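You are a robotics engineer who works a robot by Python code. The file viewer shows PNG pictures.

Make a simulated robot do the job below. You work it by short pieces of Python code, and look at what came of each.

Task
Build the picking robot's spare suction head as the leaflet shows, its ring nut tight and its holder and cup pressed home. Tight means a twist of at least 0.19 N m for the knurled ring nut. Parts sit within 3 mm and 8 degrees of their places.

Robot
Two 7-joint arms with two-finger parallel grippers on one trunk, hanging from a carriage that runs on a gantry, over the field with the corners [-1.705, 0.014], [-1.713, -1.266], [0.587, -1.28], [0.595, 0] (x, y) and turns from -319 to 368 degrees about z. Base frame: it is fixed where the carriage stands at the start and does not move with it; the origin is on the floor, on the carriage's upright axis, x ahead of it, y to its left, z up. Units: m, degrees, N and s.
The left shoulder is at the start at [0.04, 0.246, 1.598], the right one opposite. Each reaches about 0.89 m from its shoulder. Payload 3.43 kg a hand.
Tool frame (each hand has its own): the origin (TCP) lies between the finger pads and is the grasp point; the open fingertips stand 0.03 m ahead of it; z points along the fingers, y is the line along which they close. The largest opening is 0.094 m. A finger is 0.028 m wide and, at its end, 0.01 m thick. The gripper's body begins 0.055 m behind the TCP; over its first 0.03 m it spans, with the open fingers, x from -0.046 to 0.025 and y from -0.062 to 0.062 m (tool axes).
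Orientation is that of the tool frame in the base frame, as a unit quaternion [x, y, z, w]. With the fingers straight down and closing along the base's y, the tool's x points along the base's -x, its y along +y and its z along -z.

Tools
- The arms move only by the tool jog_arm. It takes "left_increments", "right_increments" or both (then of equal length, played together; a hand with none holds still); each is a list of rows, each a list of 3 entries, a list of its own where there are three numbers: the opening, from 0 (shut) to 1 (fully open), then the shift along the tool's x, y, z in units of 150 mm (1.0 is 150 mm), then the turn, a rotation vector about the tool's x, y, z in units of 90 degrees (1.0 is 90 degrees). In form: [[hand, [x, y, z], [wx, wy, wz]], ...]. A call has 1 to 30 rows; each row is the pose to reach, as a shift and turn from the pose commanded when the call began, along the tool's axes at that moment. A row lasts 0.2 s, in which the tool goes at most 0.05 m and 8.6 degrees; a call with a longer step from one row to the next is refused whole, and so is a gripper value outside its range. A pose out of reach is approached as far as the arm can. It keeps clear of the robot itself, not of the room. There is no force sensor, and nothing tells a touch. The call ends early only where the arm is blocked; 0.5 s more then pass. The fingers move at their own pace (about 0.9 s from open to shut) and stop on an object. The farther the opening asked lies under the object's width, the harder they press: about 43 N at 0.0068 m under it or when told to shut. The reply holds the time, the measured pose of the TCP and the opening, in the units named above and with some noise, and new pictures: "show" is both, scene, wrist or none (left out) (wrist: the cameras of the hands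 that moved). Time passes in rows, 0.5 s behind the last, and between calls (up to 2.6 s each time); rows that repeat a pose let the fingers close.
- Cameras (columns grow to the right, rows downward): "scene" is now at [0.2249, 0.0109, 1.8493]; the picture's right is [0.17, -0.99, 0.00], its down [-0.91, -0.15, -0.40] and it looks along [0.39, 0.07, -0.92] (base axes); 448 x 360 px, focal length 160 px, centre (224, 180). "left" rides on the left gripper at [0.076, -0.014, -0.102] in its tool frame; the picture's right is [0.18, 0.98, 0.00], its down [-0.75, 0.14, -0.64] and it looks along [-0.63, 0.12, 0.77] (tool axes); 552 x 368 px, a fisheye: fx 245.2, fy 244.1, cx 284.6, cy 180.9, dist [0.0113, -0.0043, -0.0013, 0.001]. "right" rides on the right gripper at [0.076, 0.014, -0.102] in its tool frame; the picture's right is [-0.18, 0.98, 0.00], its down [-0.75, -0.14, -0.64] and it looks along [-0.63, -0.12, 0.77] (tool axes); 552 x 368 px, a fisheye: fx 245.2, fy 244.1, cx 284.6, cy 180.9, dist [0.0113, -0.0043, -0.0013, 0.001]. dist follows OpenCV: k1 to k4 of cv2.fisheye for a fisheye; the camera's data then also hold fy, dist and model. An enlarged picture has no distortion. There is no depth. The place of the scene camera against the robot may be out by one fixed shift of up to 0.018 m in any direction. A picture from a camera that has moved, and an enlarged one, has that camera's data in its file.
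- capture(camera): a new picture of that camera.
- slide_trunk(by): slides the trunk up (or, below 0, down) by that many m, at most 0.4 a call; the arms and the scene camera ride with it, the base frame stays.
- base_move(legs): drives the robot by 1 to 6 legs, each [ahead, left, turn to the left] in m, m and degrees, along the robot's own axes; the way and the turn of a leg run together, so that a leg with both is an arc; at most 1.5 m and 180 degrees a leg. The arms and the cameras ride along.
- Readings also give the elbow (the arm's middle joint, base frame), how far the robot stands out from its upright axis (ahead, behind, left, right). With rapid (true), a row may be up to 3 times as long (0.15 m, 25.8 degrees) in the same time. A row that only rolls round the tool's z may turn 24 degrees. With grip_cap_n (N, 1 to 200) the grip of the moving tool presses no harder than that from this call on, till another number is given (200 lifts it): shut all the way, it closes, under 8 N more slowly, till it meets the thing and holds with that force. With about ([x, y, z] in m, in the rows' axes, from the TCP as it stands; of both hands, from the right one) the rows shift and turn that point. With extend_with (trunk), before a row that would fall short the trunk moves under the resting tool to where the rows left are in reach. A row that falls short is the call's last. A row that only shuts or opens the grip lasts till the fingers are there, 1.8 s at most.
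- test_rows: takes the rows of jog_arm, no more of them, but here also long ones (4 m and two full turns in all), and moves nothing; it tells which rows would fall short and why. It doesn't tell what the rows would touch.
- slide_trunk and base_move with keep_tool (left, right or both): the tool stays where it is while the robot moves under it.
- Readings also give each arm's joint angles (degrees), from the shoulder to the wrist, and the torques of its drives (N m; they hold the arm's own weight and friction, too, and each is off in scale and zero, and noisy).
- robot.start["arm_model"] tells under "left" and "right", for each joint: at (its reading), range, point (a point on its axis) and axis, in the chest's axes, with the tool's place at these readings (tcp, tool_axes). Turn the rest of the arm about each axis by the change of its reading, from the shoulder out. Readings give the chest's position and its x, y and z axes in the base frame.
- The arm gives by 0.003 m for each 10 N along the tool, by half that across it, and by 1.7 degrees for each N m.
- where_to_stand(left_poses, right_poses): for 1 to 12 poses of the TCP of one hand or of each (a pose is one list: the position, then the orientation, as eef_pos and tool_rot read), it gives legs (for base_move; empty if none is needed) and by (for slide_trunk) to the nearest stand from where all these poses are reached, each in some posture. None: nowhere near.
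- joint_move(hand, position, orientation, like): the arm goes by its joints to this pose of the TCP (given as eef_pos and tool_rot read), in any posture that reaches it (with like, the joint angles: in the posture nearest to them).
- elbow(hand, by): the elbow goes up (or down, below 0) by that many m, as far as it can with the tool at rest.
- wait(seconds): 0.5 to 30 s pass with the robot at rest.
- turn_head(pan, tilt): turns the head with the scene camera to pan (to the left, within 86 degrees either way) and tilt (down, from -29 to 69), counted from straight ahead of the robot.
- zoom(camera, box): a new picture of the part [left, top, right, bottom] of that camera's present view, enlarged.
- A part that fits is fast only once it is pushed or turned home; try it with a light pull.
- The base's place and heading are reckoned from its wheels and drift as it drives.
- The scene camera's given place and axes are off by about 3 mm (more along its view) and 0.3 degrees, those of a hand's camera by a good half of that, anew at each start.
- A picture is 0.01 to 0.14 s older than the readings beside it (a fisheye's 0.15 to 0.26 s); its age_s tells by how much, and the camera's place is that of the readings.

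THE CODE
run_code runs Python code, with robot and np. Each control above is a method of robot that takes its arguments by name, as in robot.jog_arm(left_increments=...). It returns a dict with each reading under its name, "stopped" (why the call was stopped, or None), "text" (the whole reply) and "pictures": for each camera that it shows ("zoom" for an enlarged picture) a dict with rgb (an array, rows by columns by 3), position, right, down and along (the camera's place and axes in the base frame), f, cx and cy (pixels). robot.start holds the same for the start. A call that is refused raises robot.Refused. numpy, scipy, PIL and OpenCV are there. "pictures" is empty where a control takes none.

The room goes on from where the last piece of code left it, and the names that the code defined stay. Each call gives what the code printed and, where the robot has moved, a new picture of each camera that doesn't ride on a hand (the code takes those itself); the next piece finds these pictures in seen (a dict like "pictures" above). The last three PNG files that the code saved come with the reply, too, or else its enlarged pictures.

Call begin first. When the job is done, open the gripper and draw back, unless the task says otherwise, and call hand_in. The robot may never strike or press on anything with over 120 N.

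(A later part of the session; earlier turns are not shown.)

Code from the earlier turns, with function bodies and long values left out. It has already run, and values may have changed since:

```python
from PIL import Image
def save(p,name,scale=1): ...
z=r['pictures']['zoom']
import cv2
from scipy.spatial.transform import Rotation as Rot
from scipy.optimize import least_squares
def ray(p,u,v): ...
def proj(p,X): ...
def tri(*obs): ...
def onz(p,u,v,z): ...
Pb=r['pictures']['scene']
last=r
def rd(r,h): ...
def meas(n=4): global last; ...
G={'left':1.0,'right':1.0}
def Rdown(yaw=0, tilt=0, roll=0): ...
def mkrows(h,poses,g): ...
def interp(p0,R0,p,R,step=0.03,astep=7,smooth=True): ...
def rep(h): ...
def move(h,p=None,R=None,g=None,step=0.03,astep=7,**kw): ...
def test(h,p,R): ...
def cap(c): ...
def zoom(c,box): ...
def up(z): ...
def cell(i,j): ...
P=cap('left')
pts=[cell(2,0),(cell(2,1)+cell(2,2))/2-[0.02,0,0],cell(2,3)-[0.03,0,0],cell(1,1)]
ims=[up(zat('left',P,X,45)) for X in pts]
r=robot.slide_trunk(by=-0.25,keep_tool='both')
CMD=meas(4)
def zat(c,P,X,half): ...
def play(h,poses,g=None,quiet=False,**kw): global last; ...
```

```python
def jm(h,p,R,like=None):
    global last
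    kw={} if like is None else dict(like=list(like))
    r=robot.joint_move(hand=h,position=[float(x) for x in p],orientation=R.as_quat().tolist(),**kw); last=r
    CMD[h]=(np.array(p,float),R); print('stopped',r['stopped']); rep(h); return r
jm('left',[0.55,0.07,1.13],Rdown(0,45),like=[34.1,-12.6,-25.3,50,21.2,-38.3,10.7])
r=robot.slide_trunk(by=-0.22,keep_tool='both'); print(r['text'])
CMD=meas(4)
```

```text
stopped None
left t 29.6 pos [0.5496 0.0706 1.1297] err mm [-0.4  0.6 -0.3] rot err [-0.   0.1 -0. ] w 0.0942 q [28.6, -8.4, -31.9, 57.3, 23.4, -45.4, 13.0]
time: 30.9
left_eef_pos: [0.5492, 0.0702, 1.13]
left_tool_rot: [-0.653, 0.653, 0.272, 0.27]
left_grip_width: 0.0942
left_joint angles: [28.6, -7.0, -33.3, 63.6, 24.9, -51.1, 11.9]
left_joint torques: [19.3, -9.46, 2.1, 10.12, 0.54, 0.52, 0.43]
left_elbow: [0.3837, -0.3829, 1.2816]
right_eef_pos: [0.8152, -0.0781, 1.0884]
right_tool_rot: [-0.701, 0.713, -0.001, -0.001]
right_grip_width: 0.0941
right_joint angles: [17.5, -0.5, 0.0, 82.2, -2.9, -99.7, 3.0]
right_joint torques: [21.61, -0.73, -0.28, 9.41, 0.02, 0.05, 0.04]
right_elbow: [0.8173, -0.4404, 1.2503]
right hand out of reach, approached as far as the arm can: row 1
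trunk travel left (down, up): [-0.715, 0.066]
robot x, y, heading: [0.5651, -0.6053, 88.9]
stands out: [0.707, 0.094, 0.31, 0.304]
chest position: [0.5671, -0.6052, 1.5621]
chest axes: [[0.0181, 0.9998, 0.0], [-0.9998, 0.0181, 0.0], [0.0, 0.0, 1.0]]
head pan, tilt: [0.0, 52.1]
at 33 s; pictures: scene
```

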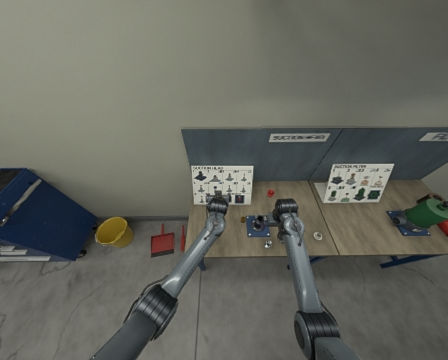

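```python
r=robot.slide_trunk(by=-0.08,keep_tool='left'); print(r['text'])
CMD=meas(4)
print(test('left',[0.55,0.08,1.0],Rdown(0,40)))
move('left',[0.55,0.08,1.02],Rdown(0,40),step=0.04)
P=cap('left'); save(P,'a.png',2)
pts=[cell(2,0),(cell(2,1)+cell(2,2))/2-[0.02,0,0],cell(2,3)-[0.03,0,0],cell(1,1)]
ims=[cv2.resize(up(zat('left',P,X,42)),(552,552)) for X in pts]
Image.fromarray(np.vstack([np.hstack(ims[:2]),np.hstack(ims[2:])])).save('b.png')
```

```text
time: 34.7
left_eef_pos: [0.5494, 0.0702, 1.1301]
left_tool_rot: [-0.653, 0.654, 0.271, 0.27]
left_grip_width: 0.0942
left_joint angles: [31.0, -5.2, -35.4, 74.2, 29.4, -63.0, 8.0]
left_joint torques: [19.2, -9.16, 3.17, 9.64, 0.37, 0.53, 0.43]
left_elbow: [0.3729, -0.3639, 1.2092]
right_eef_pos: [0.8151, -0.0776, 1.0095]
right_tool_rot: [-0.701, 0.713, -0.001, -0.001]
right_grip_width: 0.0941
right_joint angles: [17.5, -0.5, 0.1, 81.9, -3.0, -99.5, 3.0]
right_joint torques: [20.65, -0.44, -0.47, 9.46, 0.06, 0.07, 0.03]
right_elbow: [0.814, -0.4378, 1.1715]
trunk travel left (down, up): [-0.635, 0.146]
robot x, y, heading: [0.5651, -0.6053, 88.9]
stands out: [0.707, 0.094, 0.309, 0.304]
chest position: [0.5675, -0.6047, 1.4847]
chest axes: [[0.0181, 0.9998, 0.0001], [-0.9998, 0.0181, 0.0], [0.0, -0.0001, 1.0]]
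head pan, tilt: [0.0, 52.1]
every row is in reach
left t 37.7 pos [0.5524 0.0829 1.0199] err mm [ 2.4  2.9 -0.1] rot err [ 0.3 -0.1  0. ] w 0.0942 q [32.7, -10.5, -28.7, 51.9, 20.7, -48.6, 13.0]
at 38 s; pictures: scene, a.png, b.png
```

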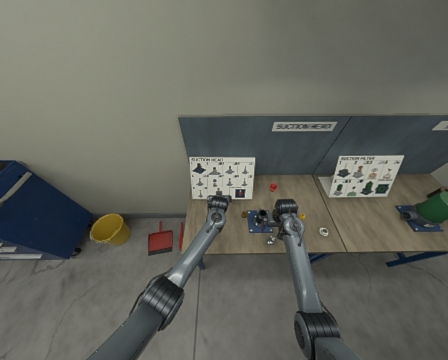

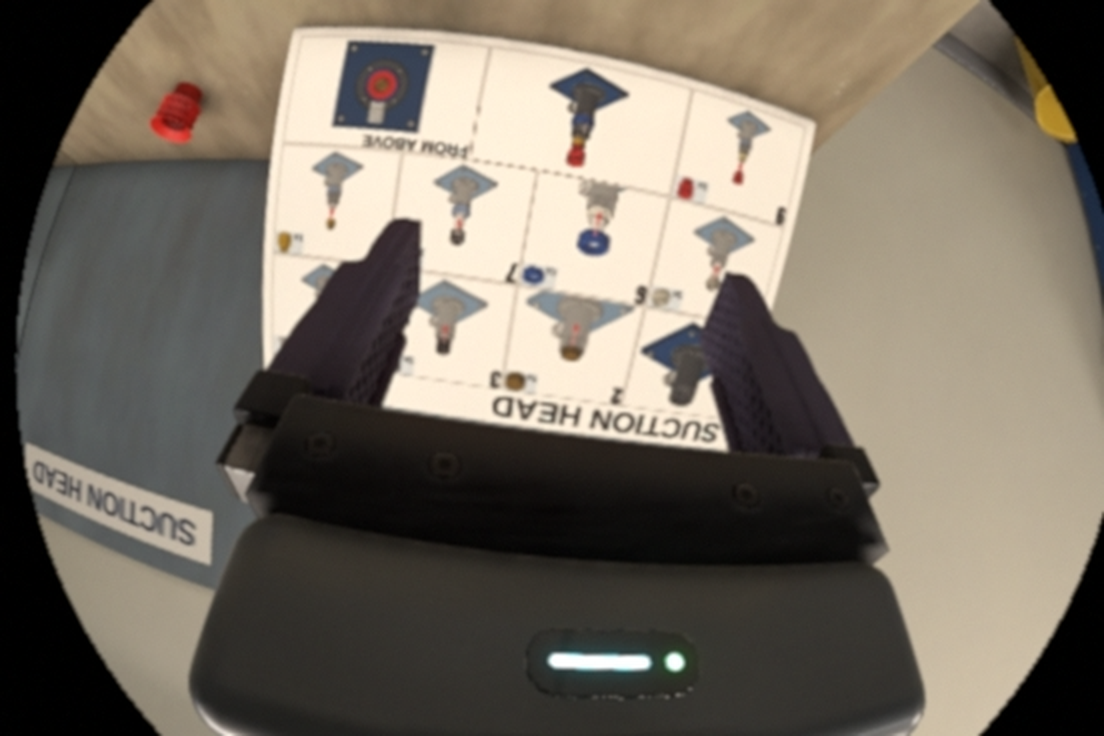

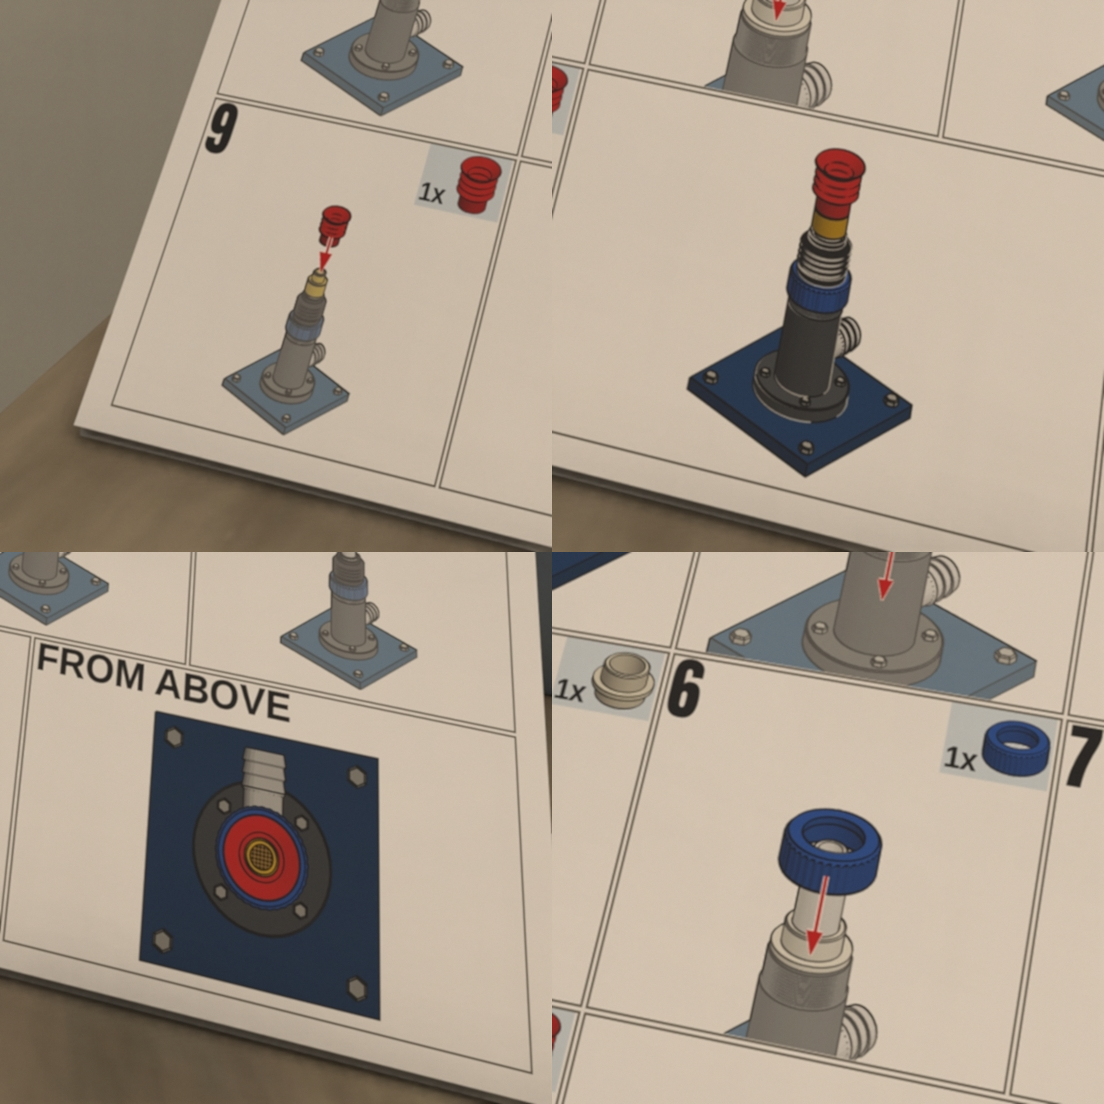

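```python
o,d=ray(Pb,154.5,140); print('lamp front bottom',o+d*(0.4525-o[0])/d[0])
move('left',[0.38,-0.15,1.02],Rdown(0,15),step=0.04)
for i in range(4):
    P=cap('right'); print(P['position'],P['along'],P['right'])
for i in range(4):
    r=robot.wait(seconds=0.5); print(r['left_eef_pos'],r['left_tool_rot'],r['right_eef_pos'],r['chest position'])
print(seen['scene']['position'])
```

```text
lamp front bottom [ 0.4525 -0.1218  1.8325]
left t 39.7 pos [ 0.3818 -0.1504  1.0217] err mm [ 1.8 -0.4  1.7] rot err [ 0.3 -0.3 -0.2] w 0.0942 q [-2.5, 4.8, -15.1, 108.0, 18.8, -89.5, -2.0]
[ 0.8007 -0.1536  1.1107] [ 0.1295  0.6297 -0.766 ] [-0.9794  0.202   0.0006]
[ 0.8007 -0.1536  1.1107] [ 0.1295  0.6297 -0.766 ] [-0.9794  0.202   0.0006]
[ 0.8007 -0.1536  1.1107] [ 0.1295  0.6297 -0.766 ] [-0.9794  0.202   0.0006]
[ 0.8007 -0.1536  1.1107] [ 0.1295  0.6297 -0.766 ] [-0.9794  0.202   0.0006]
[0.3817, -0.1501, 1.0216] [-0.7, 0.702, 0.092, 0.095] [0.8152, -0.0777, 1.0091] [0.5674, -0.6047, 1.4846]
[0.3817, -0.1501, 1.0216] [0.701, -0.7, -0.094, -0.094] [0.8152, -0.0778, 1.0091] [0.5674, -0.6048, 1.4846]
[0.3817, -0.1501, 1.0216] [0.701, -0.701, -0.093, -0.095] [0.8152, -0.0778, 1.0091] [0.5674, -0.6048, 1.4846]
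[0.3817, -0.1501, 1.0216] [0.701, -0.701, -0.093, -0.095] [0.8152, -0.0778, 1.0091] [0.5674, -0.6048, 1.4846]
[ 0.5715 -0.3596  1.7548]
at 42 s; pictures: scene
```

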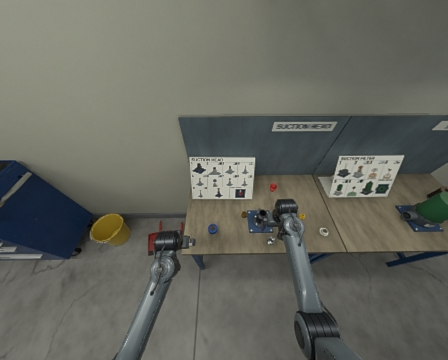

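```python
r=robot.base_move(legs=[[0.16,0,0]]); print(r['text'])
CMD=meas(3)
def goto(h,p=None,R=None,g=None,step=0.04,astep=7,tol=0.0003,n=3,**kw):
    p=CMD[h][0] if p is None else np.array(p,float); R=CMD[h][1] if R is None else R
    move(h,p,R,g,step,astep,quiet=True,**kw)
    for i in range(n):
        pm,Rm=rd(last,h)
        if np.linalg.norm(pm-p)<tol and (Rm*R.inv()).magnitude()<np.radians(0.2): break
        CMD[h]=(pm,Rm); move(h,p,R,None,step,astep,quiet=True)
    rep(h)
goto('right',[0.85,-0.03,1.0],Rdown(0,0))
P=cap('right'); save(P,'a.png',2)
r=robot.turn_head(pan=-20,tilt=62); S=r['pictures']['scene']
save(zat('scene',S,[0.82,0.08,0.8],65),'b.png',2)
```

```text
time: 43.5
left_eef_pos: [0.3859, 0.0052, 1.023]
left_tool_rot: [-0.701, 0.701, 0.091, 0.094]
left_grip_width: 0.0942
left_joint angles: [-2.3, 4.9, -15.2, 107.8, 18.9, -89.7, -1.8]
left_joint torques: [10.1, -2.91, 1.78, 9.68, 0.29, 0.03, 0.36]
left_elbow: [0.304, -0.3891, 1.1474]
right_eef_pos: [0.8193, 0.0765, 1.0087]
right_tool_rot: [-0.7, 0.714, -0.001, -0.001]
right_grip_width: 0.0941
right_joint angles: [17.5, -0.5, 0.1, 81.9, -3.0, -99.4, 3.0]
right_joint torques: [21.56, -0.69, -0.33, 9.61, 0.04, -0.01, 0.01]
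right_elbow: [0.8145, -0.2826, 1.1685]
trunk travel left (down, up): [-0.638, 0.143]
robot x, y, heading: [0.5689, -0.4517, 89.0]
stands out: [0.579, 0.094, 0.327, 0.304]
chest position: [0.5696, -0.4509, 1.4833]
chest axes: [[0.0196, 0.9998, -0.0002], [-0.9998, 0.0196, 0.0], [0.0, 0.0002, 1.0]]
head pan, tilt: [0.0, 52.1]
right t 48.3 pos [ 0.8507 -0.0293  0.9995] err mm [ 0.7  0.7 -0.5] rot err [-0.1  0.1  0. ] w 0.0941 q [2.8, -8.0, 17.9, 100.5, -38.5, -103.7, 19.0]
at 50 s; pictures: scene, a.png, b.png
```

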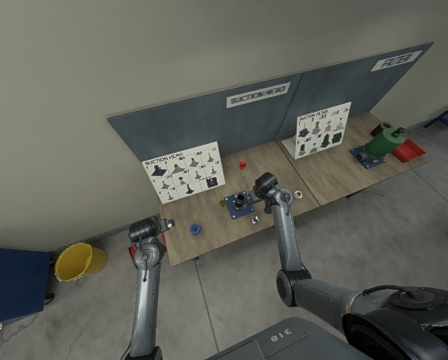

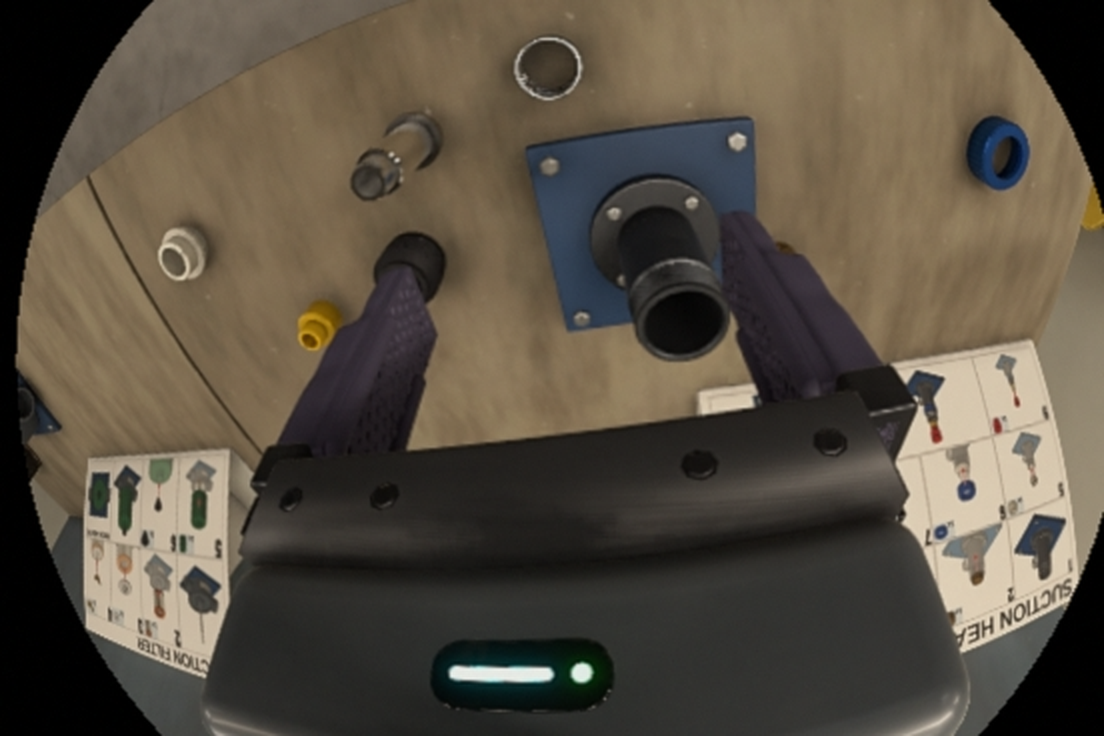

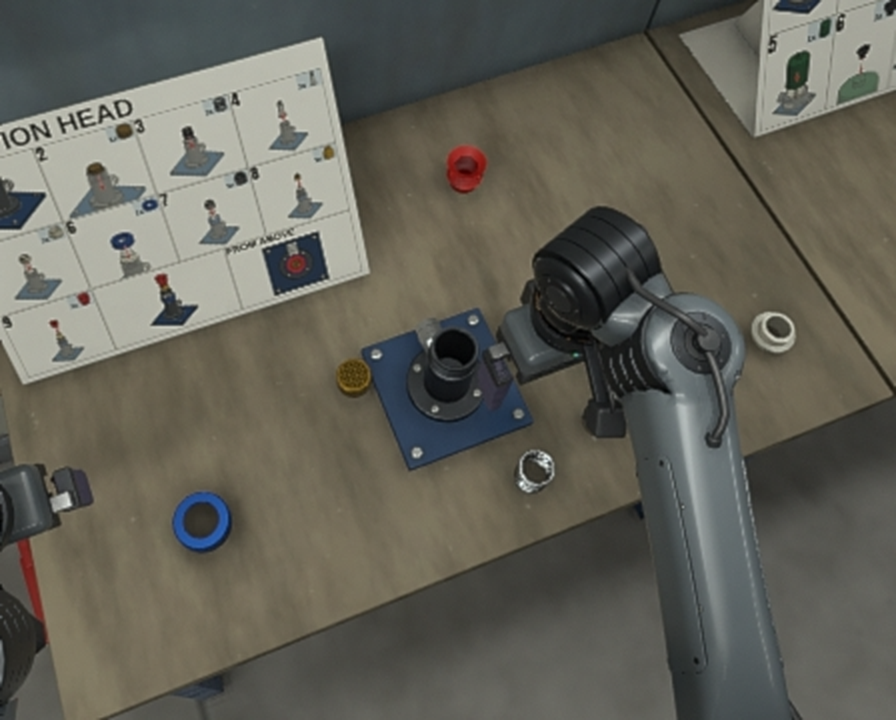

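```python
VIEWS=[]
def inview(P,X,m=10):
    u,v=proj(P,X); return m<u<552-m and m<v<368-m
def shots(c,items,half=31):
    P=cap(c); d={'P':P,'tcp':rd(last,c)}
    for n,X in items.items():
        if inview(P,X):
            hh=half[n] if isinstance(half,dict) else half
            d[n]=zat(c,P,X,hh)
    VIEWS.append(d); return d
def sheet(ims,name,cols=3,size=None,flip=False):
    a=[np.asarray(i['rgb'] if isinstance(i,dict) else i) for i in ims]
    if size: a=[cv2.resize(x,(int(x.shape[1]*size/x.shape[0]),size),interpolation=cv2.INTER_CUBIC) for x in a]
    if flip: a=[x[::-1,::-1] for x in a]
    H=max(x.shape[0] for x in a); W=max(x.shape[1] for x in a); rows=(len(a)+cols-1)//cols
    o=np.zeros((rows*H,min(cols,len(a))*W,3),np.uint8)
    for i,x in enumerate(a): o[(i//cols)*H:(i//cols)*H+x.shape[0],(i%cols)*W:(i%cols)*W+x.shape[1]]=x
    Image.fromarray(o).save(name)
PA={}
for n,(u,v,z) in dict(spring=(548,68,0.8),plunger=(395,158,0.83),bush=(182,255,0.795),holder=(317,326,0.795),boot=(410,265,0.8),ring=(998,152,0.79),house=(682,320,0.885)).items():
    PA[n]=onz(P,u/2,v/2,z); print(n,PA[n])
PA['filter']=np.array([0.71,0.098,0.795]); PA['cup']=np.array([0.94,0.30,0.81])
d=shots('right',PA,half=42)
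print([(n,d[n]['rgb'].shape,d[n]['f'],d[n]['cx'],d[n]['cy']) for n in PA if n in d])
sheet([d[n] for n in ['spring','plunger','bush','holder','ring','house']],'a.png')
```

```text
spring [ 0.8542 -0.0794  0.8   ]
plunger [ 0.9489 -0.0527  0.83  ]
bush [ 1.1861 -0.0325  0.795 ]
holder [1.0839 0.0678 0.795 ]
boot [0.9784 0.0313 0.8   ]
ring [ 0.5059 -0.0029  0.79  ]
house [0.8043 0.054  0.885 ]
[('spring', (552, 552, 3), 1176.0, 340.7, 1090.2), ('plunger', (552, 552, 3), 1117.3, 754.7, 834.9), ('bush', (552, 552, 3), 660.9, 1020.1, 501.1), ('holder', (552, 552, 3), 1157.9, 965.7, 380.5), ('boot', (552, 552, 3), 1334.4, 758.0, 576.4), ('ring', (552, 552, 3), 302.1, -96.1, 647.8), ('house', (552, 552, 3), 1472.9, -86.9, 413.6), ('filter', (552, 552, 3), 1222.6, -328.5, 511.7), ('cup', (552, 552, 3), 1444.5, 359.0, -138.4)]
at 50 s; pictures: a.png
```

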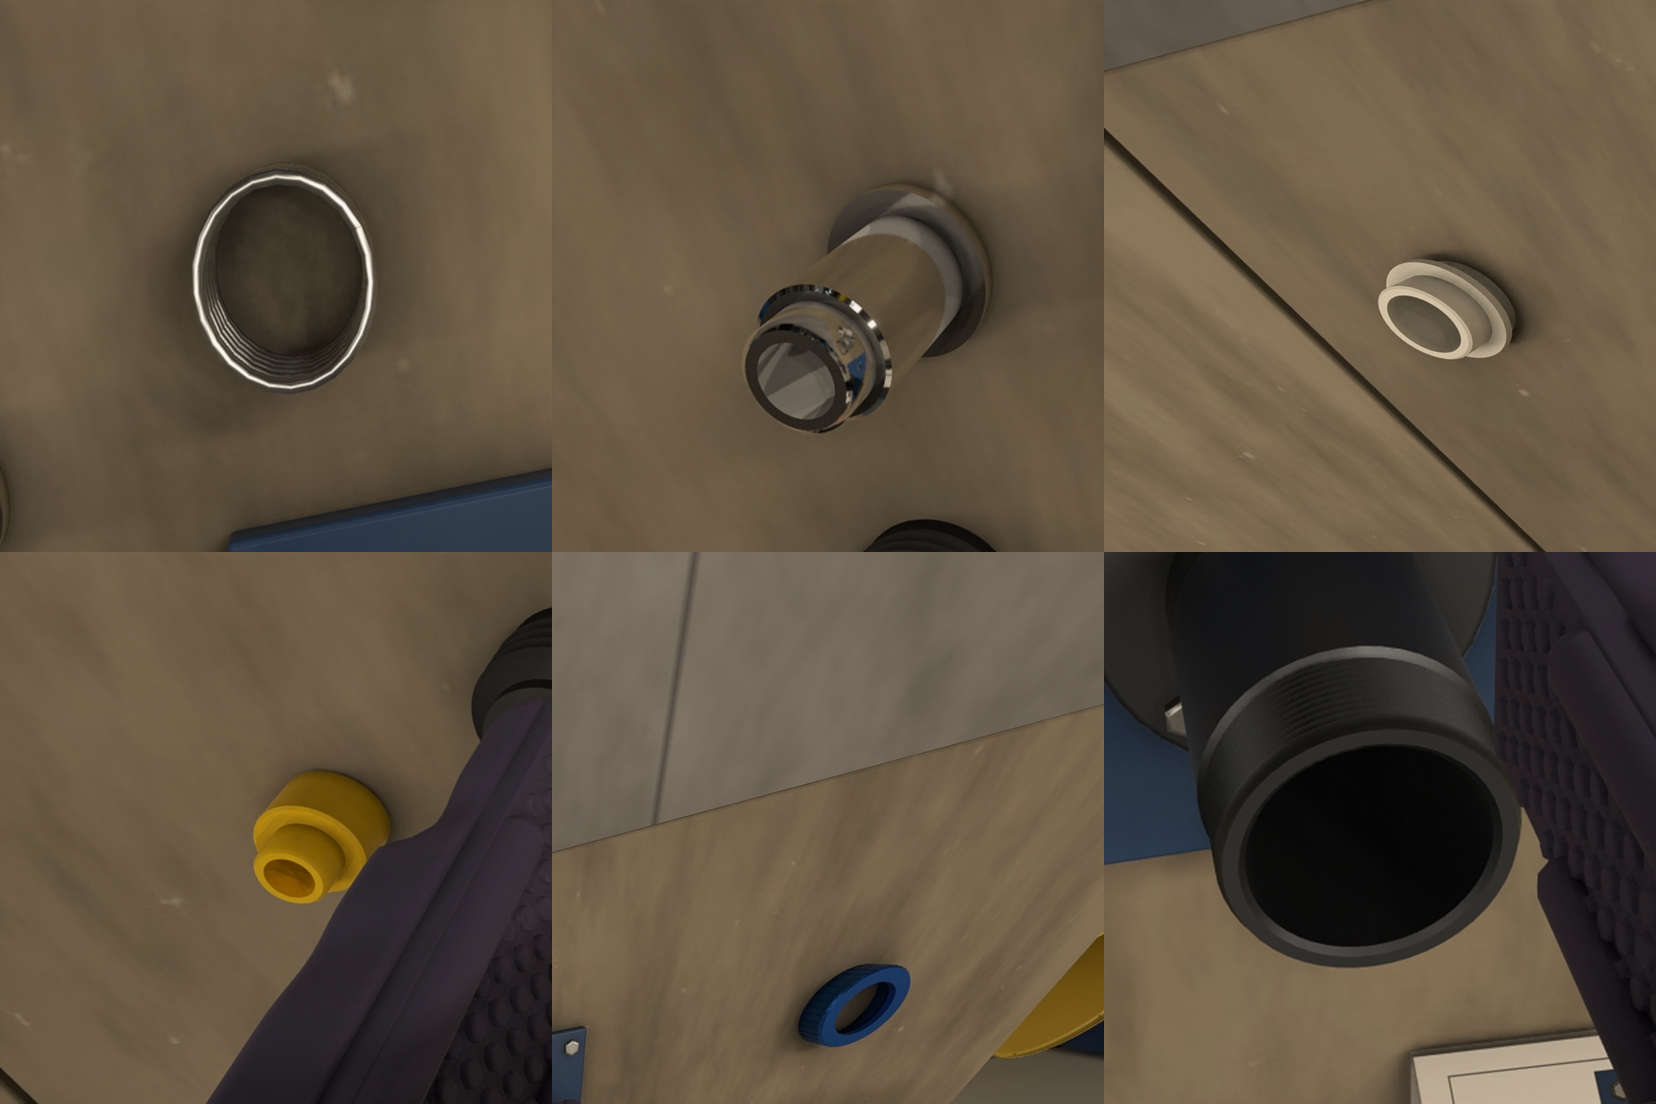

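```python
HX=np.array([0.803,0.045])
CAL=[]
def calshot(c='right'):
    P=cap(c); d={'P':P,'tcp':rd(last,c),'q':last[c+'_joint angles']}
    d['plate']=zat(c,P,[HX[0],HX[1],0.80],75)
    d['top']=zat(c,P,[HX[0],HX[1],0.895],45)
    CAL.append(d); return d
for yaw,off in [(0,0.0),(45,0.0),(90,0.0),(-45,0.0),(-90,0.0)]:
    R=Rdown(yaw,0); p=np.array([HX[0],HX[1],1.0])+R.apply([-0.01,0,0])
    print(yaw,test('right',p,R))
```

```text
0 every row is in reach
45 right hand would fall short: row 1, 2, 3 (row 1: the arm would meet the robot's body; short by 0.029 m and 14.0 degrees; another posture of the arm reaches the last pose; with extend_with the robot looks for a place from which the rows are in reach)
90 right hand would fall short: row 1, 2, 3, 4, 5 (row 1: the arm would meet the robot's body; short by 0.017 m and 16.0 degrees; another posture of the arm reaches the last pose; with extend_with the robot looks for a place from which the rows are in reach)
-45 every row is in reach
-90 every row is in reach
at 50 s; pictures: scene
```

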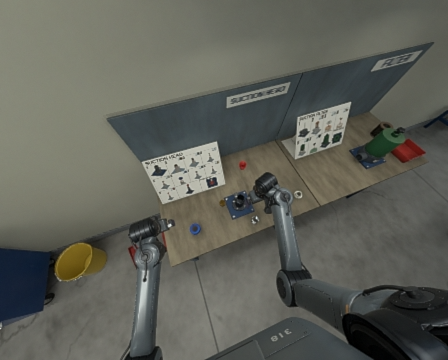

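```python
for yaw,tilt,off in [(0,0,0.01),(-45,0,0.01),(-90,0,0.01),(-135,0,0.01),(-160,0,0.0),(-90,20,-0.04),(0,20,-0.05)]:
    R=Rdown(yaw,tilt); p=np.array([HX[0],HX[1],1.0])+Rdown(yaw).apply([-off,0,0])
    t=test('right',p,R); print(yaw,tilt,t)
    if 'every row' not in t: continue
    goto('right',p,R,n=0); robot.wait(seconds=0.5); calshot()
sheet([d['plate'] for d in CAL],'a.png',cols=3)
sheet([d['top'] for d in CAL],'b.png',cols=3)
```

```text
0 0 every row is in reach
right t 50.6 pos [0.8016 0.0588 0.9978] err mm [-1.4  3.8 -2.2] rot err [-0.2 -0.1  0. ] w 0.0941 q [16.0, -3.4, 6.6, 82.2, -33.0, -99.6, 26.3]
-45 0 every row is in reach
right t 52.9 pos [0.8101 0.053  1.    ] err mm [0.  0.9 0. ] rot err [-0.2 -0.2  0. ] w 0.0941 q [13.3, -1.5, 1.4, 85.8, -12.2, -99.4, 55.0]
-90 0 every row is in reach
right t 55.1 pos [0.8108 0.0466 1.0001] err mm [-2.2  1.6  0.1] rot err [-0.2  0.  -0.1] w 0.0941 q [12.2, 0.6, -4.4, 87.7, 8.8, -100.0, 84.5]
-135 0 every row is in reach
right t 57.5 pos [0.8085 0.0395 0.9988] err mm [-1.6  1.6 -1.2] rot err [-0.2  0.1  0.2] w 0.0941 q [11.9, 2.4, -9.6, 88.1, 24.4, -100.5, 118.6]
-160 0 every row is in reach
right t 59.0 pos [0.8022 0.0482 0.9985] err mm [-0.8  3.2 -1.5] rot err [-0.   0.2  0.1] w 0.0941 q [14.4, 2.8, -13.5, 85.1, 35.9, -100.5, 135.8]
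-90 20 every row is in reach
right t 62.2 pos [0.7637 0.0463 0.999 ] err mm [ 0.7  1.3 -1. ] rot err [ 0.  -0.   0.5] w 0.0941 q [20.4, 10.6, -34.7, 82.5, 10.0, -103.9, 107.7]
0 20 every row is in reach
right t 65.7 pos [ 0.8011 -0.0039  0.9984] err mm [-1.9  1.1 -1.6] rot err [-0.1 -0.   0.2] w 0.0941 q [-3.8, 8.7, -1.9, 105.6, -41.8, -78.6, 45.2]
at 66 s; pictures: scene, a.png, b.png
```

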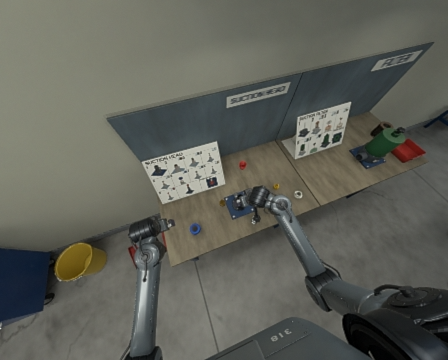

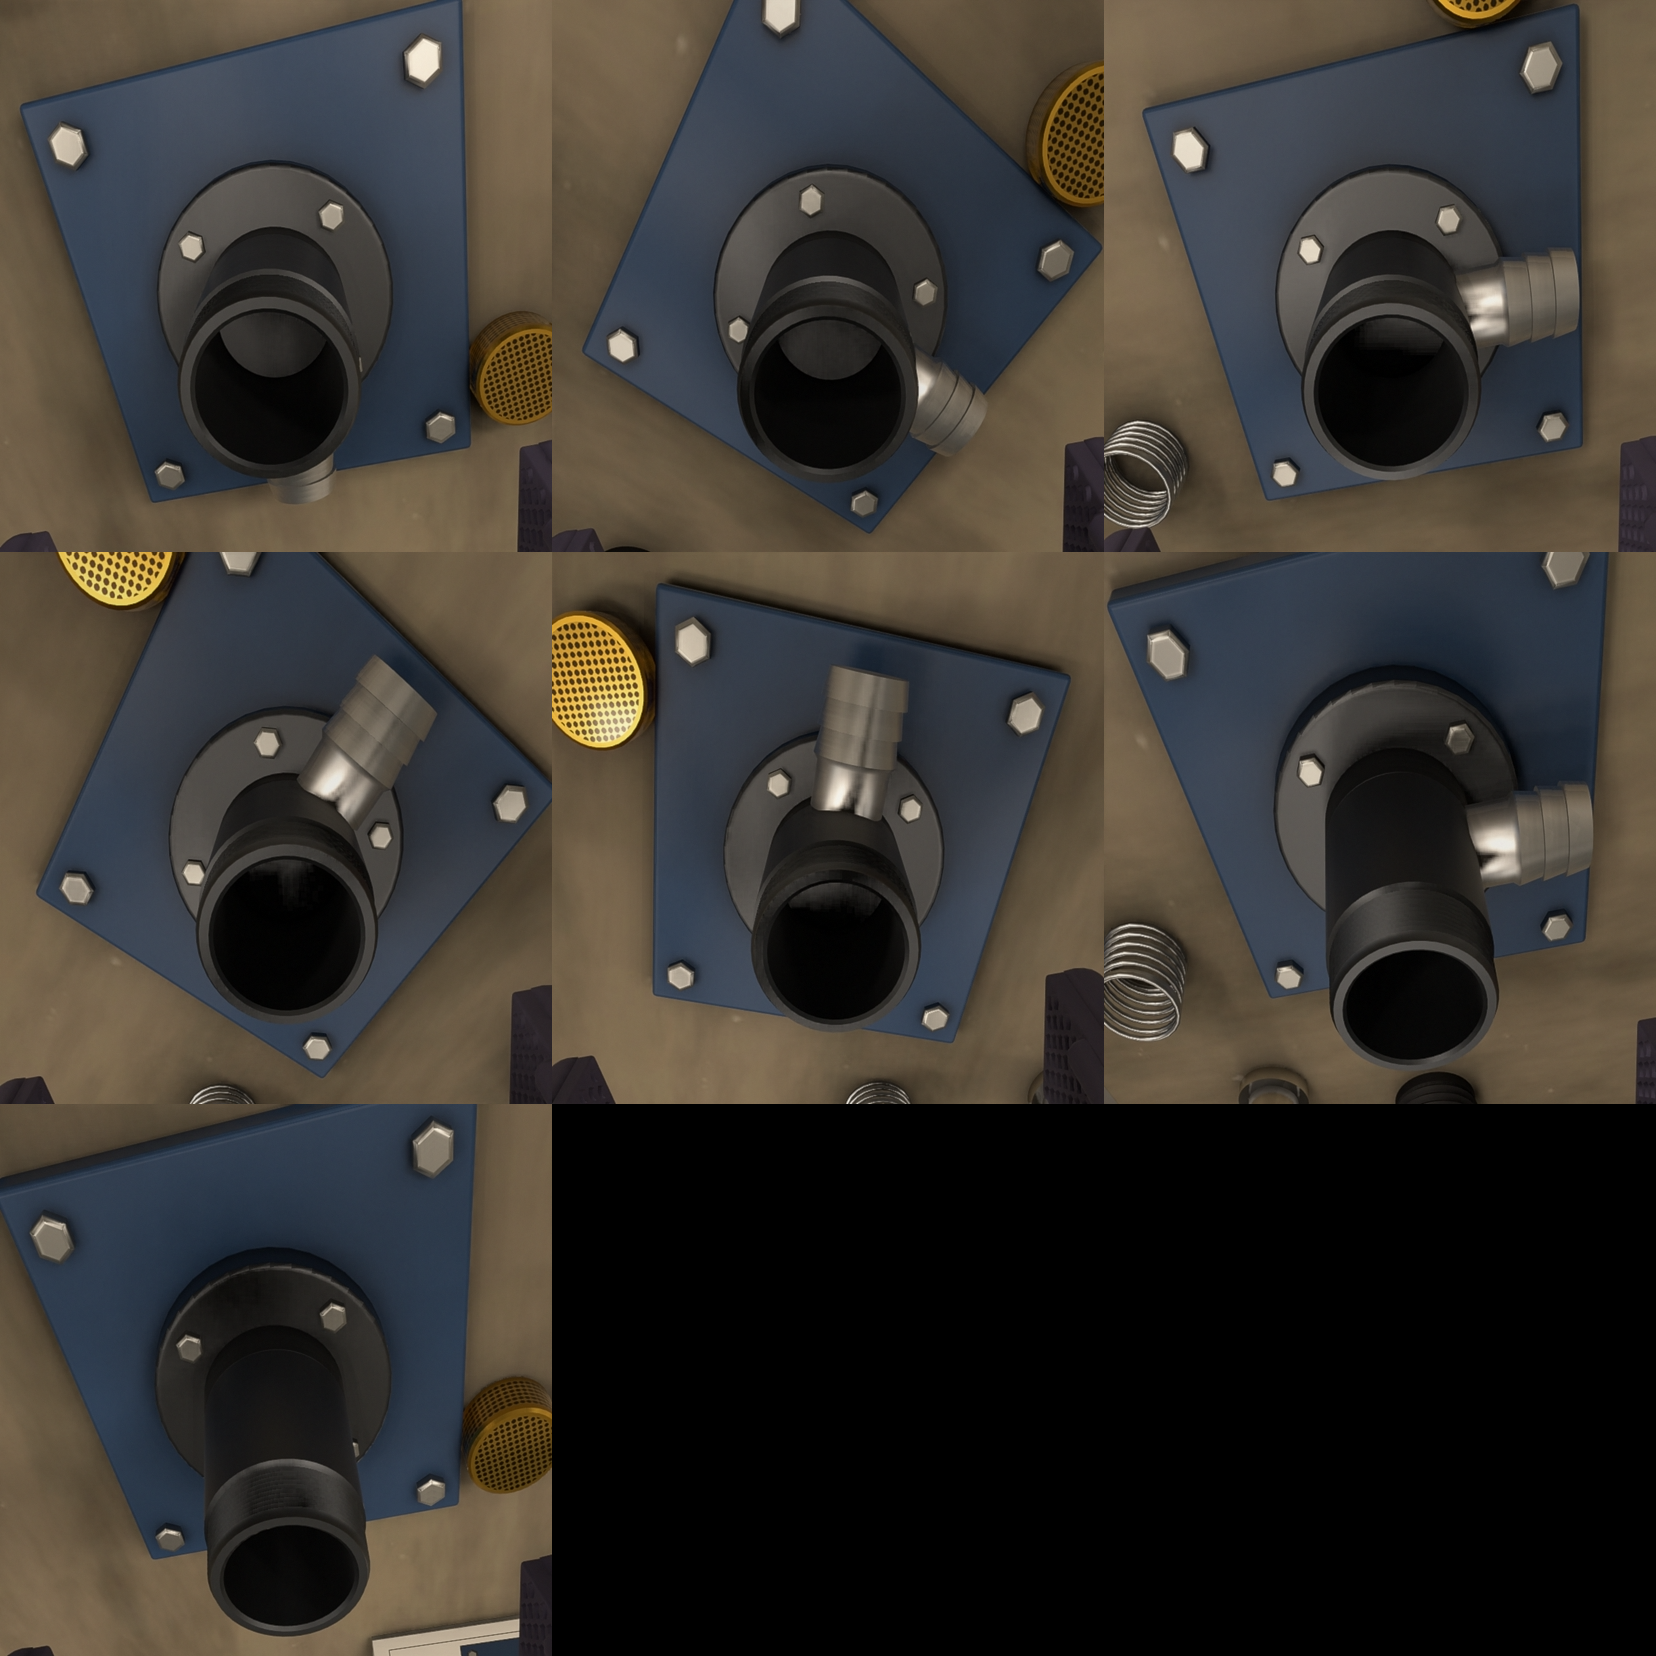

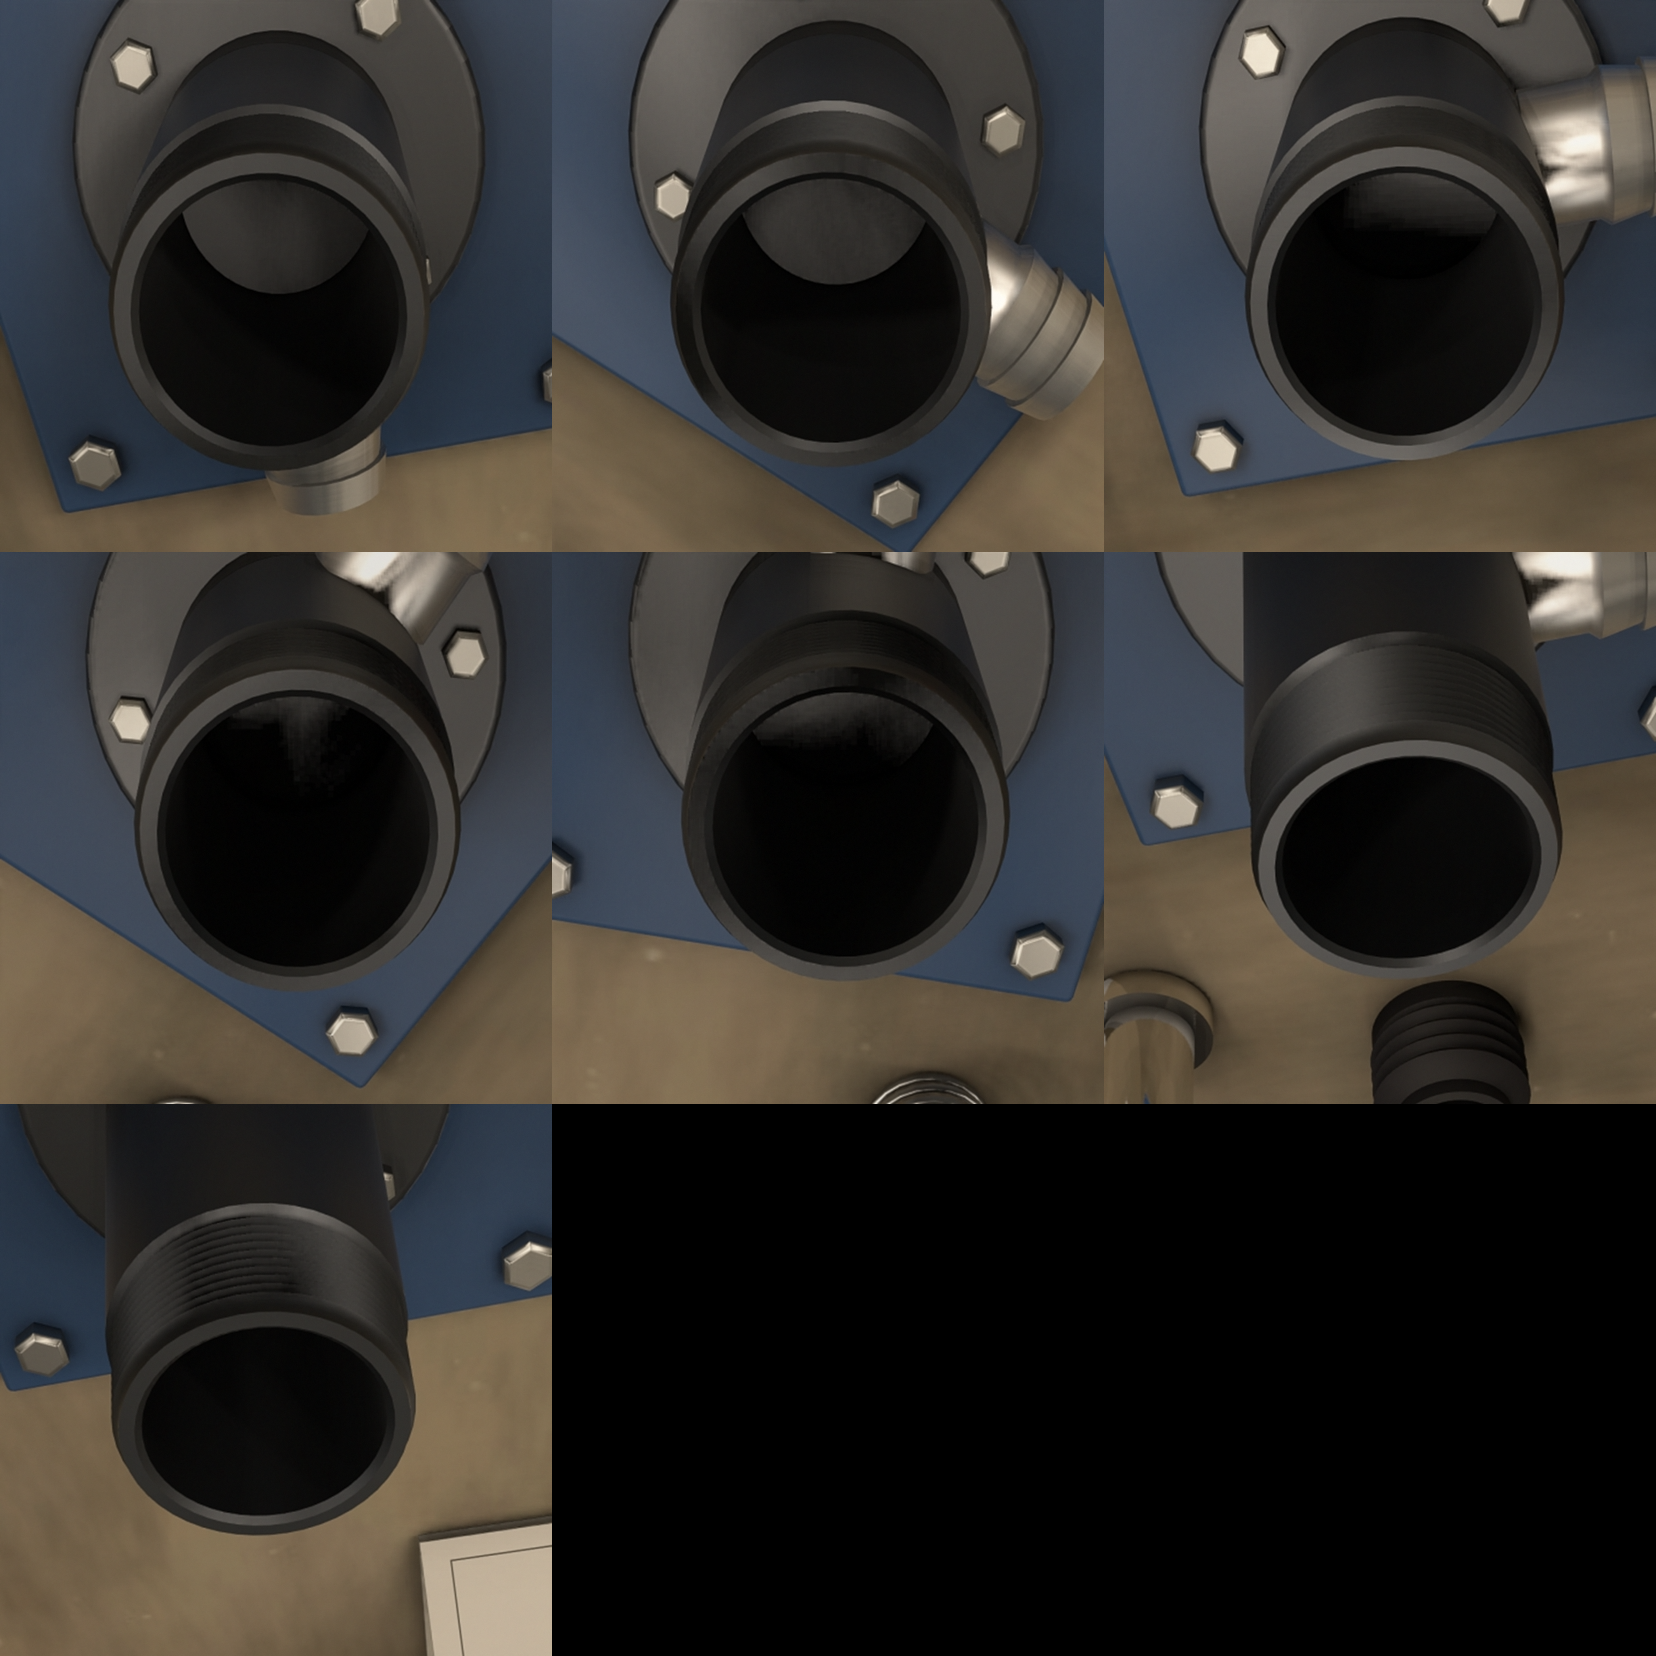

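```python
OBS=[dict(A=(68,147),B=(423,60),C=(441,428),D=(170,476),a=(191,247),b=(332,216)),
dict(A=(70,347),C=(503,261),D=(312,504),b=(259,201),a=(186,330),c=(373,293)),
dict(B=(86,151),C=(437,68),D=(449,427),A=(180,474),b=(206,250),c=(345,220)),
dict(B=(76,337),D=(510,252),A=(316,496),c=(268,191),b=(193,321),d=(381,283)),
dict(C=(140,89),D=(473,162),A=(383,467),B=(128,425),c=(227,232),d=(358,257)),
dict(B=(63,104),D=(452,376),A=(185,424),b=(206,220),c=(356,187)),
dict(A=(52,136),B=(433,46),C=(431,389),D=(171,436),a=(189,245),b=(333,214))]
def blob(p,u,v,tol=14):
    g=cv2.GaussianBlur(cv2.cvtColor(np.asarray(p['rgb']),cv2.COLOR_RGB2GRAY).astype(np.float32),(0,0),0.7)
    u=int(round(u));v=int(round(v)); ref=np.median(g[v-3:v+4,u-3:u+4])
    m=(np.abs(g-ref)<max(tol*ref/150,7)).astype(np.uint8); m=cv2.morphologyEx(m,cv2.MORPH_OPEN,np.ones((5,5),np.uint8))
    n,l=cv2.connectedComponents(m,connectivity=4); 
    if l[v,u]==0: return None
    ys,xs=np.nonzero(l==l[v,u]); return xs.mean()+0.5,ys.mean()+0.5,len(xs)
OB=[]
for d,o in zip(CAL,OBS):
    for k,(u,v) in o.items():
        b=blob(d['plate'],u,v)
        if b and np.hypot(b[0]-u,b[1]-v)<3.5: OB.append((d['plate'],k,b[0],b[1]))
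        else: print('bad',k,u,v,b); OB.append((d['plate'],k,u+.5,v+.5))
def corr(p,c):
    # c: shift (camera axes, m) and rotvec (camera axes)
    M=np.array([p['right'],p['down'],p['along']],float).T; M=Rot.from_matrix(M).as_matrix()
    q=dict(p); q['position']=np.array(p['position'])+M@c[:3]; M2=M@Rot.from_rotvec(c[3:6]).as_matrix()
    q['right'],q['down'],q['along']=M2.T; return q
names='ABCDabcd'
X0={k:tri(*[(p,u,v) for p,kk,u,v in OB if kk==k]) for k in names}
for k in names: print(k,X0[k])
def res(x):
    r=[(proj(corr(p,x[:6]),x[6+3*names.index(k):9+3*names.index(k)])-[u,v]) for p,k,u,v in OB]
    return np.concatenate(r+[x[:3]/0.002*0.7,x[3:6]/0.004*0.7])
s=least_squares(res,np.concatenate([np.zeros(6)]+[X0[k][0] for k in names]),x_scale=0.001)
print('cam',s.x[:3]*1000,np.degrees(s.x[3:6]),'rms',np.sqrt(np.mean(s.fun[:-6]**2))); print(s.x[6:].reshape(-1,3)); print(np.round(s.fun[:-6].reshape(-1,2).T,1))
```

```text
bad c 356 187 (np.float64(354.9937238493724), np.float64(191.5460251046025), 239)
A (array([ 0.8673, -0.0144,  0.7894]), [0.0017, 0.0017, 0.0004, 0.0009, 0.0004, 0.0011, 0.0012])
B (array([ 0.7423, -0.0138,  0.7901]), [0.002, 0.0004, 0.0007, 0.0007, 0.0008, 0.0009])
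C (array([0.7426, 0.1106, 0.7906]), [0.0009, 0.0012, 0.0007, 0.0005, 0.0012])
D (array([0.8673, 0.1106, 0.7903]), [0.0012, 0.0014, 0.0004, 0.0007, 0.0001, 0.0011, 0.0007])
a (array([0.8299, 0.0203, 0.8063]), [0.0005, 0.0009, 0.0008])
b (array([0.7788, 0.0222, 0.8011]), [0.0013, 0.0017, 0.0002, 0.001, 0.0012, 0.0011])
c (array([0.7787, 0.0746, 0.8002]), [0.0016, 0.0002, 0.0008, 0.0003, 0.0015])
d (array([0.8317, 0.0746, 0.7985]), [0.0005, 0.0005])
cam [-0.5912 -0.8398  5.6005] [-0.1553  0.399  -0.5686] rms 1.1002796918531663
[[ 0.8658 -0.0115  0.7976]
 [ 0.7457 -0.0125  0.7975]
 [ 0.7448  0.1072  0.7989]
 [ 0.8642  0.1085  0.7985]
 [ 0.8302  0.0226  0.8102]
 [ 0.7804  0.0228  0.8078]
 [ 0.7797  0.0729  0.8072]
 [ 0.8302  0.0733  0.8077]]
[[-0.9 -1.6 -1.2 -1.  -0.8 -1.   2.   0.9  1.   2.9  0.3  1.9 -0.4 -1.6 -0.6 -1.2 -0.4 -0.7  0.9  0.3 -0.2  1.6  1.1  0.1 -0.   1.2  0.  -0.8  0.5 -0.4 -0.7
  -1.3 -0.8 -1.5 -3.2  0.5  1.3  1.   1.4  1.1  0.6]
 [ 1.   1.7 -0.4 -0.2 -0.4  0.1  1.1  1.3  0.7  1.1  0.8  0.5 -1.5 -0.3 -2.2 -0.8 -1.8 -1.7 -0.2  0.5  0.8  0.4  0.5  0.7 -0.5 -0.4  0.1 -0.2 -1.6 -0.6  1.4
   0.8  0.5  1.5  1.1 -1.  -1.2 -0.  -0.3 -0.3 -1.3]]
at 66 s; pictures: none, as the robot has not moved
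```

```python
BOLT={k:s.x[6+3*i:9+3*i] for i,k in enumerate(names)}; CC={'right':s.x[:6].copy(),'left':np.zeros(6)}
n0=len(CAL)
for p,yaw,tilt,roll in [([0.80,-0.06,0.93],0,45,0),([0.88,0.0,0.98],0,20,0),([0.73,0.0,0.98],0,20,0),([0.80,0.07,1.0],0,20,0),([0.80,0.05,1.1],0,20,0),([0.86,0.0,0.99],0,20,25),([0.75,0.0,0.99],0,20,-25),([0.88,0.0,0.97],45,35,0)]:
    R=Rdown(yaw,tilt,roll)
    if p[2]<0.95: p[1]-=0.02; p[2]=0.95
    t=test('right',p,R); print(p,yaw,tilt,roll,t, R.apply([0,0,1]))
```

```text
[0.8, -0.08, 0.95] 0 45 0 every row is in reach [ 0.      0.7071 -0.7071]
[0.88, 0.0, 0.98] 0 20 0 every row is in reach [ 0.      0.342  -0.9397]
[0.73, 0.0, 0.98] 0 20 0 every row is in reach [ 0.      0.342  -0.9397]
[0.8, 0.07, 1.0] 0 20 0 every row is in reach [ 0.      0.342  -0.9397]
[0.8, 0.05, 1.1] 0 20 0 every row is in reach [ 0.      0.342  -0.9397]
[0.86, 0.0, 0.99] 0 20 25 every row is in reach [ 0.4226  0.31   -0.8517]
[0.75, 0.0, 0.99] 0 20 -25 every row is in reach [-0.4226  0.31   -0.8517]
[0.88, 0.0, 0.97] 45 35 0 every row is in reach [-0.4056  0.4056 -0.8192]
at 66 s; pictures: scene
```

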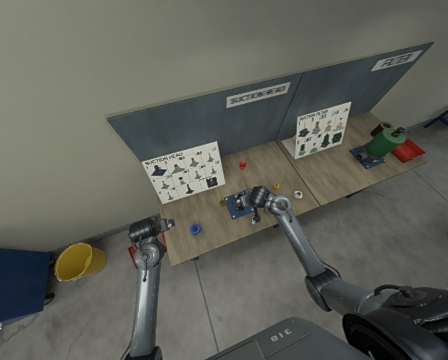

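```python
for p,yaw,tilt,roll in [([0.80,-0.08,0.96],0,40,0),([0.88,0.0,0.98],0,20,0),([0.73,0.0,0.98],0,20,0),([0.80,0.07,1.0],0,20,0),([0.80,0.05,1.1],0,20,0),([0.76,0.0,0.99],0,15,25),([0.85,0.0,0.99],0,15,-25),([0.88,0.0,0.98],45,30,0)]:
    R=Rdown(yaw,tilt,roll)
    t=test('right',p,R)
    if 'every row' not in t: print(t); continue
    goto('right',p,R,n=0); last=robot.wait(seconds=0.7); rep('right')
    P=cap('right'); d={'P':P,'tcp':rd(last,'right'),'q':last['right_joint angles']}
    d['plate']=zat('right',P,[HX[0],HX[1],0.80],75); d['top']=zat('right',P,[HX[0],HX[1],0.895],45); CAL.append(d)
sheet([d['plate'] for d in CAL[n0:]],'a.png',cols=3)
```

```text
right t 67.2 pos [ 0.7965 -0.079   0.9603] err mm [-3.5  1.   0.3] rot err [ 0.  -0.1  0.2] w 0.0941 q [-13.6, 40.7, -41.5, 113.5, 20.8, -48.6, 37.0]
right t 67.9 pos [ 0.7964 -0.0792  0.9601] err mm [-3.6  0.8  0.1] rot err [-0.2 -0.   0.3] w 0.0941 q [-13.6, 40.6, -41.5, 113.5, 20.7, -48.6, 37.0]
right t 68.9 pos [0.8786 0.0007 0.9801] err mm [-1.4  0.7  0.1] rot err [ 0.2 -0.   0.2] w 0.0941 q [0.2, 24.8, -3.3, 98.9, -58.8, -63.6, 67.1]
right t 69.6 pos [0.8783 0.0023 0.9806] err mm [-1.7  2.3  0.6] rot err [ 0.2 -0.   0.2] w 0.0941 q [0.2, 24.7, -3.3, 98.8, -58.8, -63.8, 67.1]
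right t 70.9 pos [ 0.7262 -0.0034  0.9802] err mm [-3.8 -3.4  0.2] rot err [ 0.1 -0.2 -0. ] w 0.0941 q [4.9, 18.4, -25.0, 100.9, -41.4, -75.3, 68.7]
right t 71.6 pos [ 0.7263 -0.0034  0.9802] err mm [-3.7 -3.4  0.2] rot err [ 0.1 -0.1  0.1] w 0.0941 q [4.8, 18.4, -24.8, 100.9, -41.5, -75.2, 68.6]
right t 72.6 pos [0.799  0.0719 0.999 ] err mm [-1.   1.9 -1. ] rot err [ 0.1 -0.1  0.1] w 0.0941 q [12.4, 14.9, -10.0, 90.1, -53.0, -72.9, 62.9]
right t 73.3 pos [0.7992 0.0721 0.9992] err mm [-0.8  2.1 -0.8] rot err [ 0.2 -0.2 -0. ] w 0.0941 q [12.4, 15.0, -10.2, 90.2, -52.8, -72.9, 62.9]
right t 75.1 pos [0.801  0.0529 1.097 ] err mm [ 1.   2.9 -3. ] rot err [ 0.  -0.   0.2] w 0.0941 q [6.7, -5.0, 5.7, 108.9, -30.5, -96.1, 22.4]
right t 75.8 pos [0.8008 0.0532 1.0967] err mm [ 0.8  3.2 -3.3] rot err [ 0.  -0.   0.2] w 0.0941 q [6.8, -4.9, 5.6, 108.8, -30.5, -96.0, 22.5]
right t 77.1 pos [0.7573 0.0028 0.9884] err mm [-2.7  2.8 -1.6] rot err [ 0.1 -0.4  0.3] w 0.0941 q [16.2, 20.6, -43.3, 94.8, -20.3, -98.6, 61.9]
right t 77.8 pos [0.7568 0.0028 0.9897] err mm [-3.2  2.8 -0.3] rot err [ 0.  -0.1  0.2] w 0.0941 q [16.0, 20.5, -43.0, 94.9, -20.4, -98.5, 61.6]
right t 81.1 pos [0.8499 0.0018 0.9908] err mm [-0.1  1.8  0.8] rot err [-0.1  0.   0.3] w 0.0941 q [9.6, 36.1, -11.7, 89.1, -73.1, -28.0, 83.3]
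right t 81.8 pos [0.85   0.0016 0.9907] err mm [0.  1.6 0.7] rot err [-0.1  0.   0.3] w 0.0941 q [9.6, 36.1, -11.7, 89.1, -73.0, -28.1, 83.3]
right t 83.6 pos [0.8804 0.0023 0.9798] err mm [ 0.4  2.3 -0.2] rot err [0.  0.2 0.2] w 0.0941 q [4.9, 44.3, -17.4, 93.2, -56.8, -24.4, 37.9]
right t 84.3 pos [0.88   0.002  0.9799] err mm [ 0.   2.  -0.1] rot err [-0.   0.3 -0. ] w 0.0941 q [4.8, 44.3, -17.3, 93.3, -56.8, -24.5, 38.0]
at 84 s; pictures: scene, a.png
```

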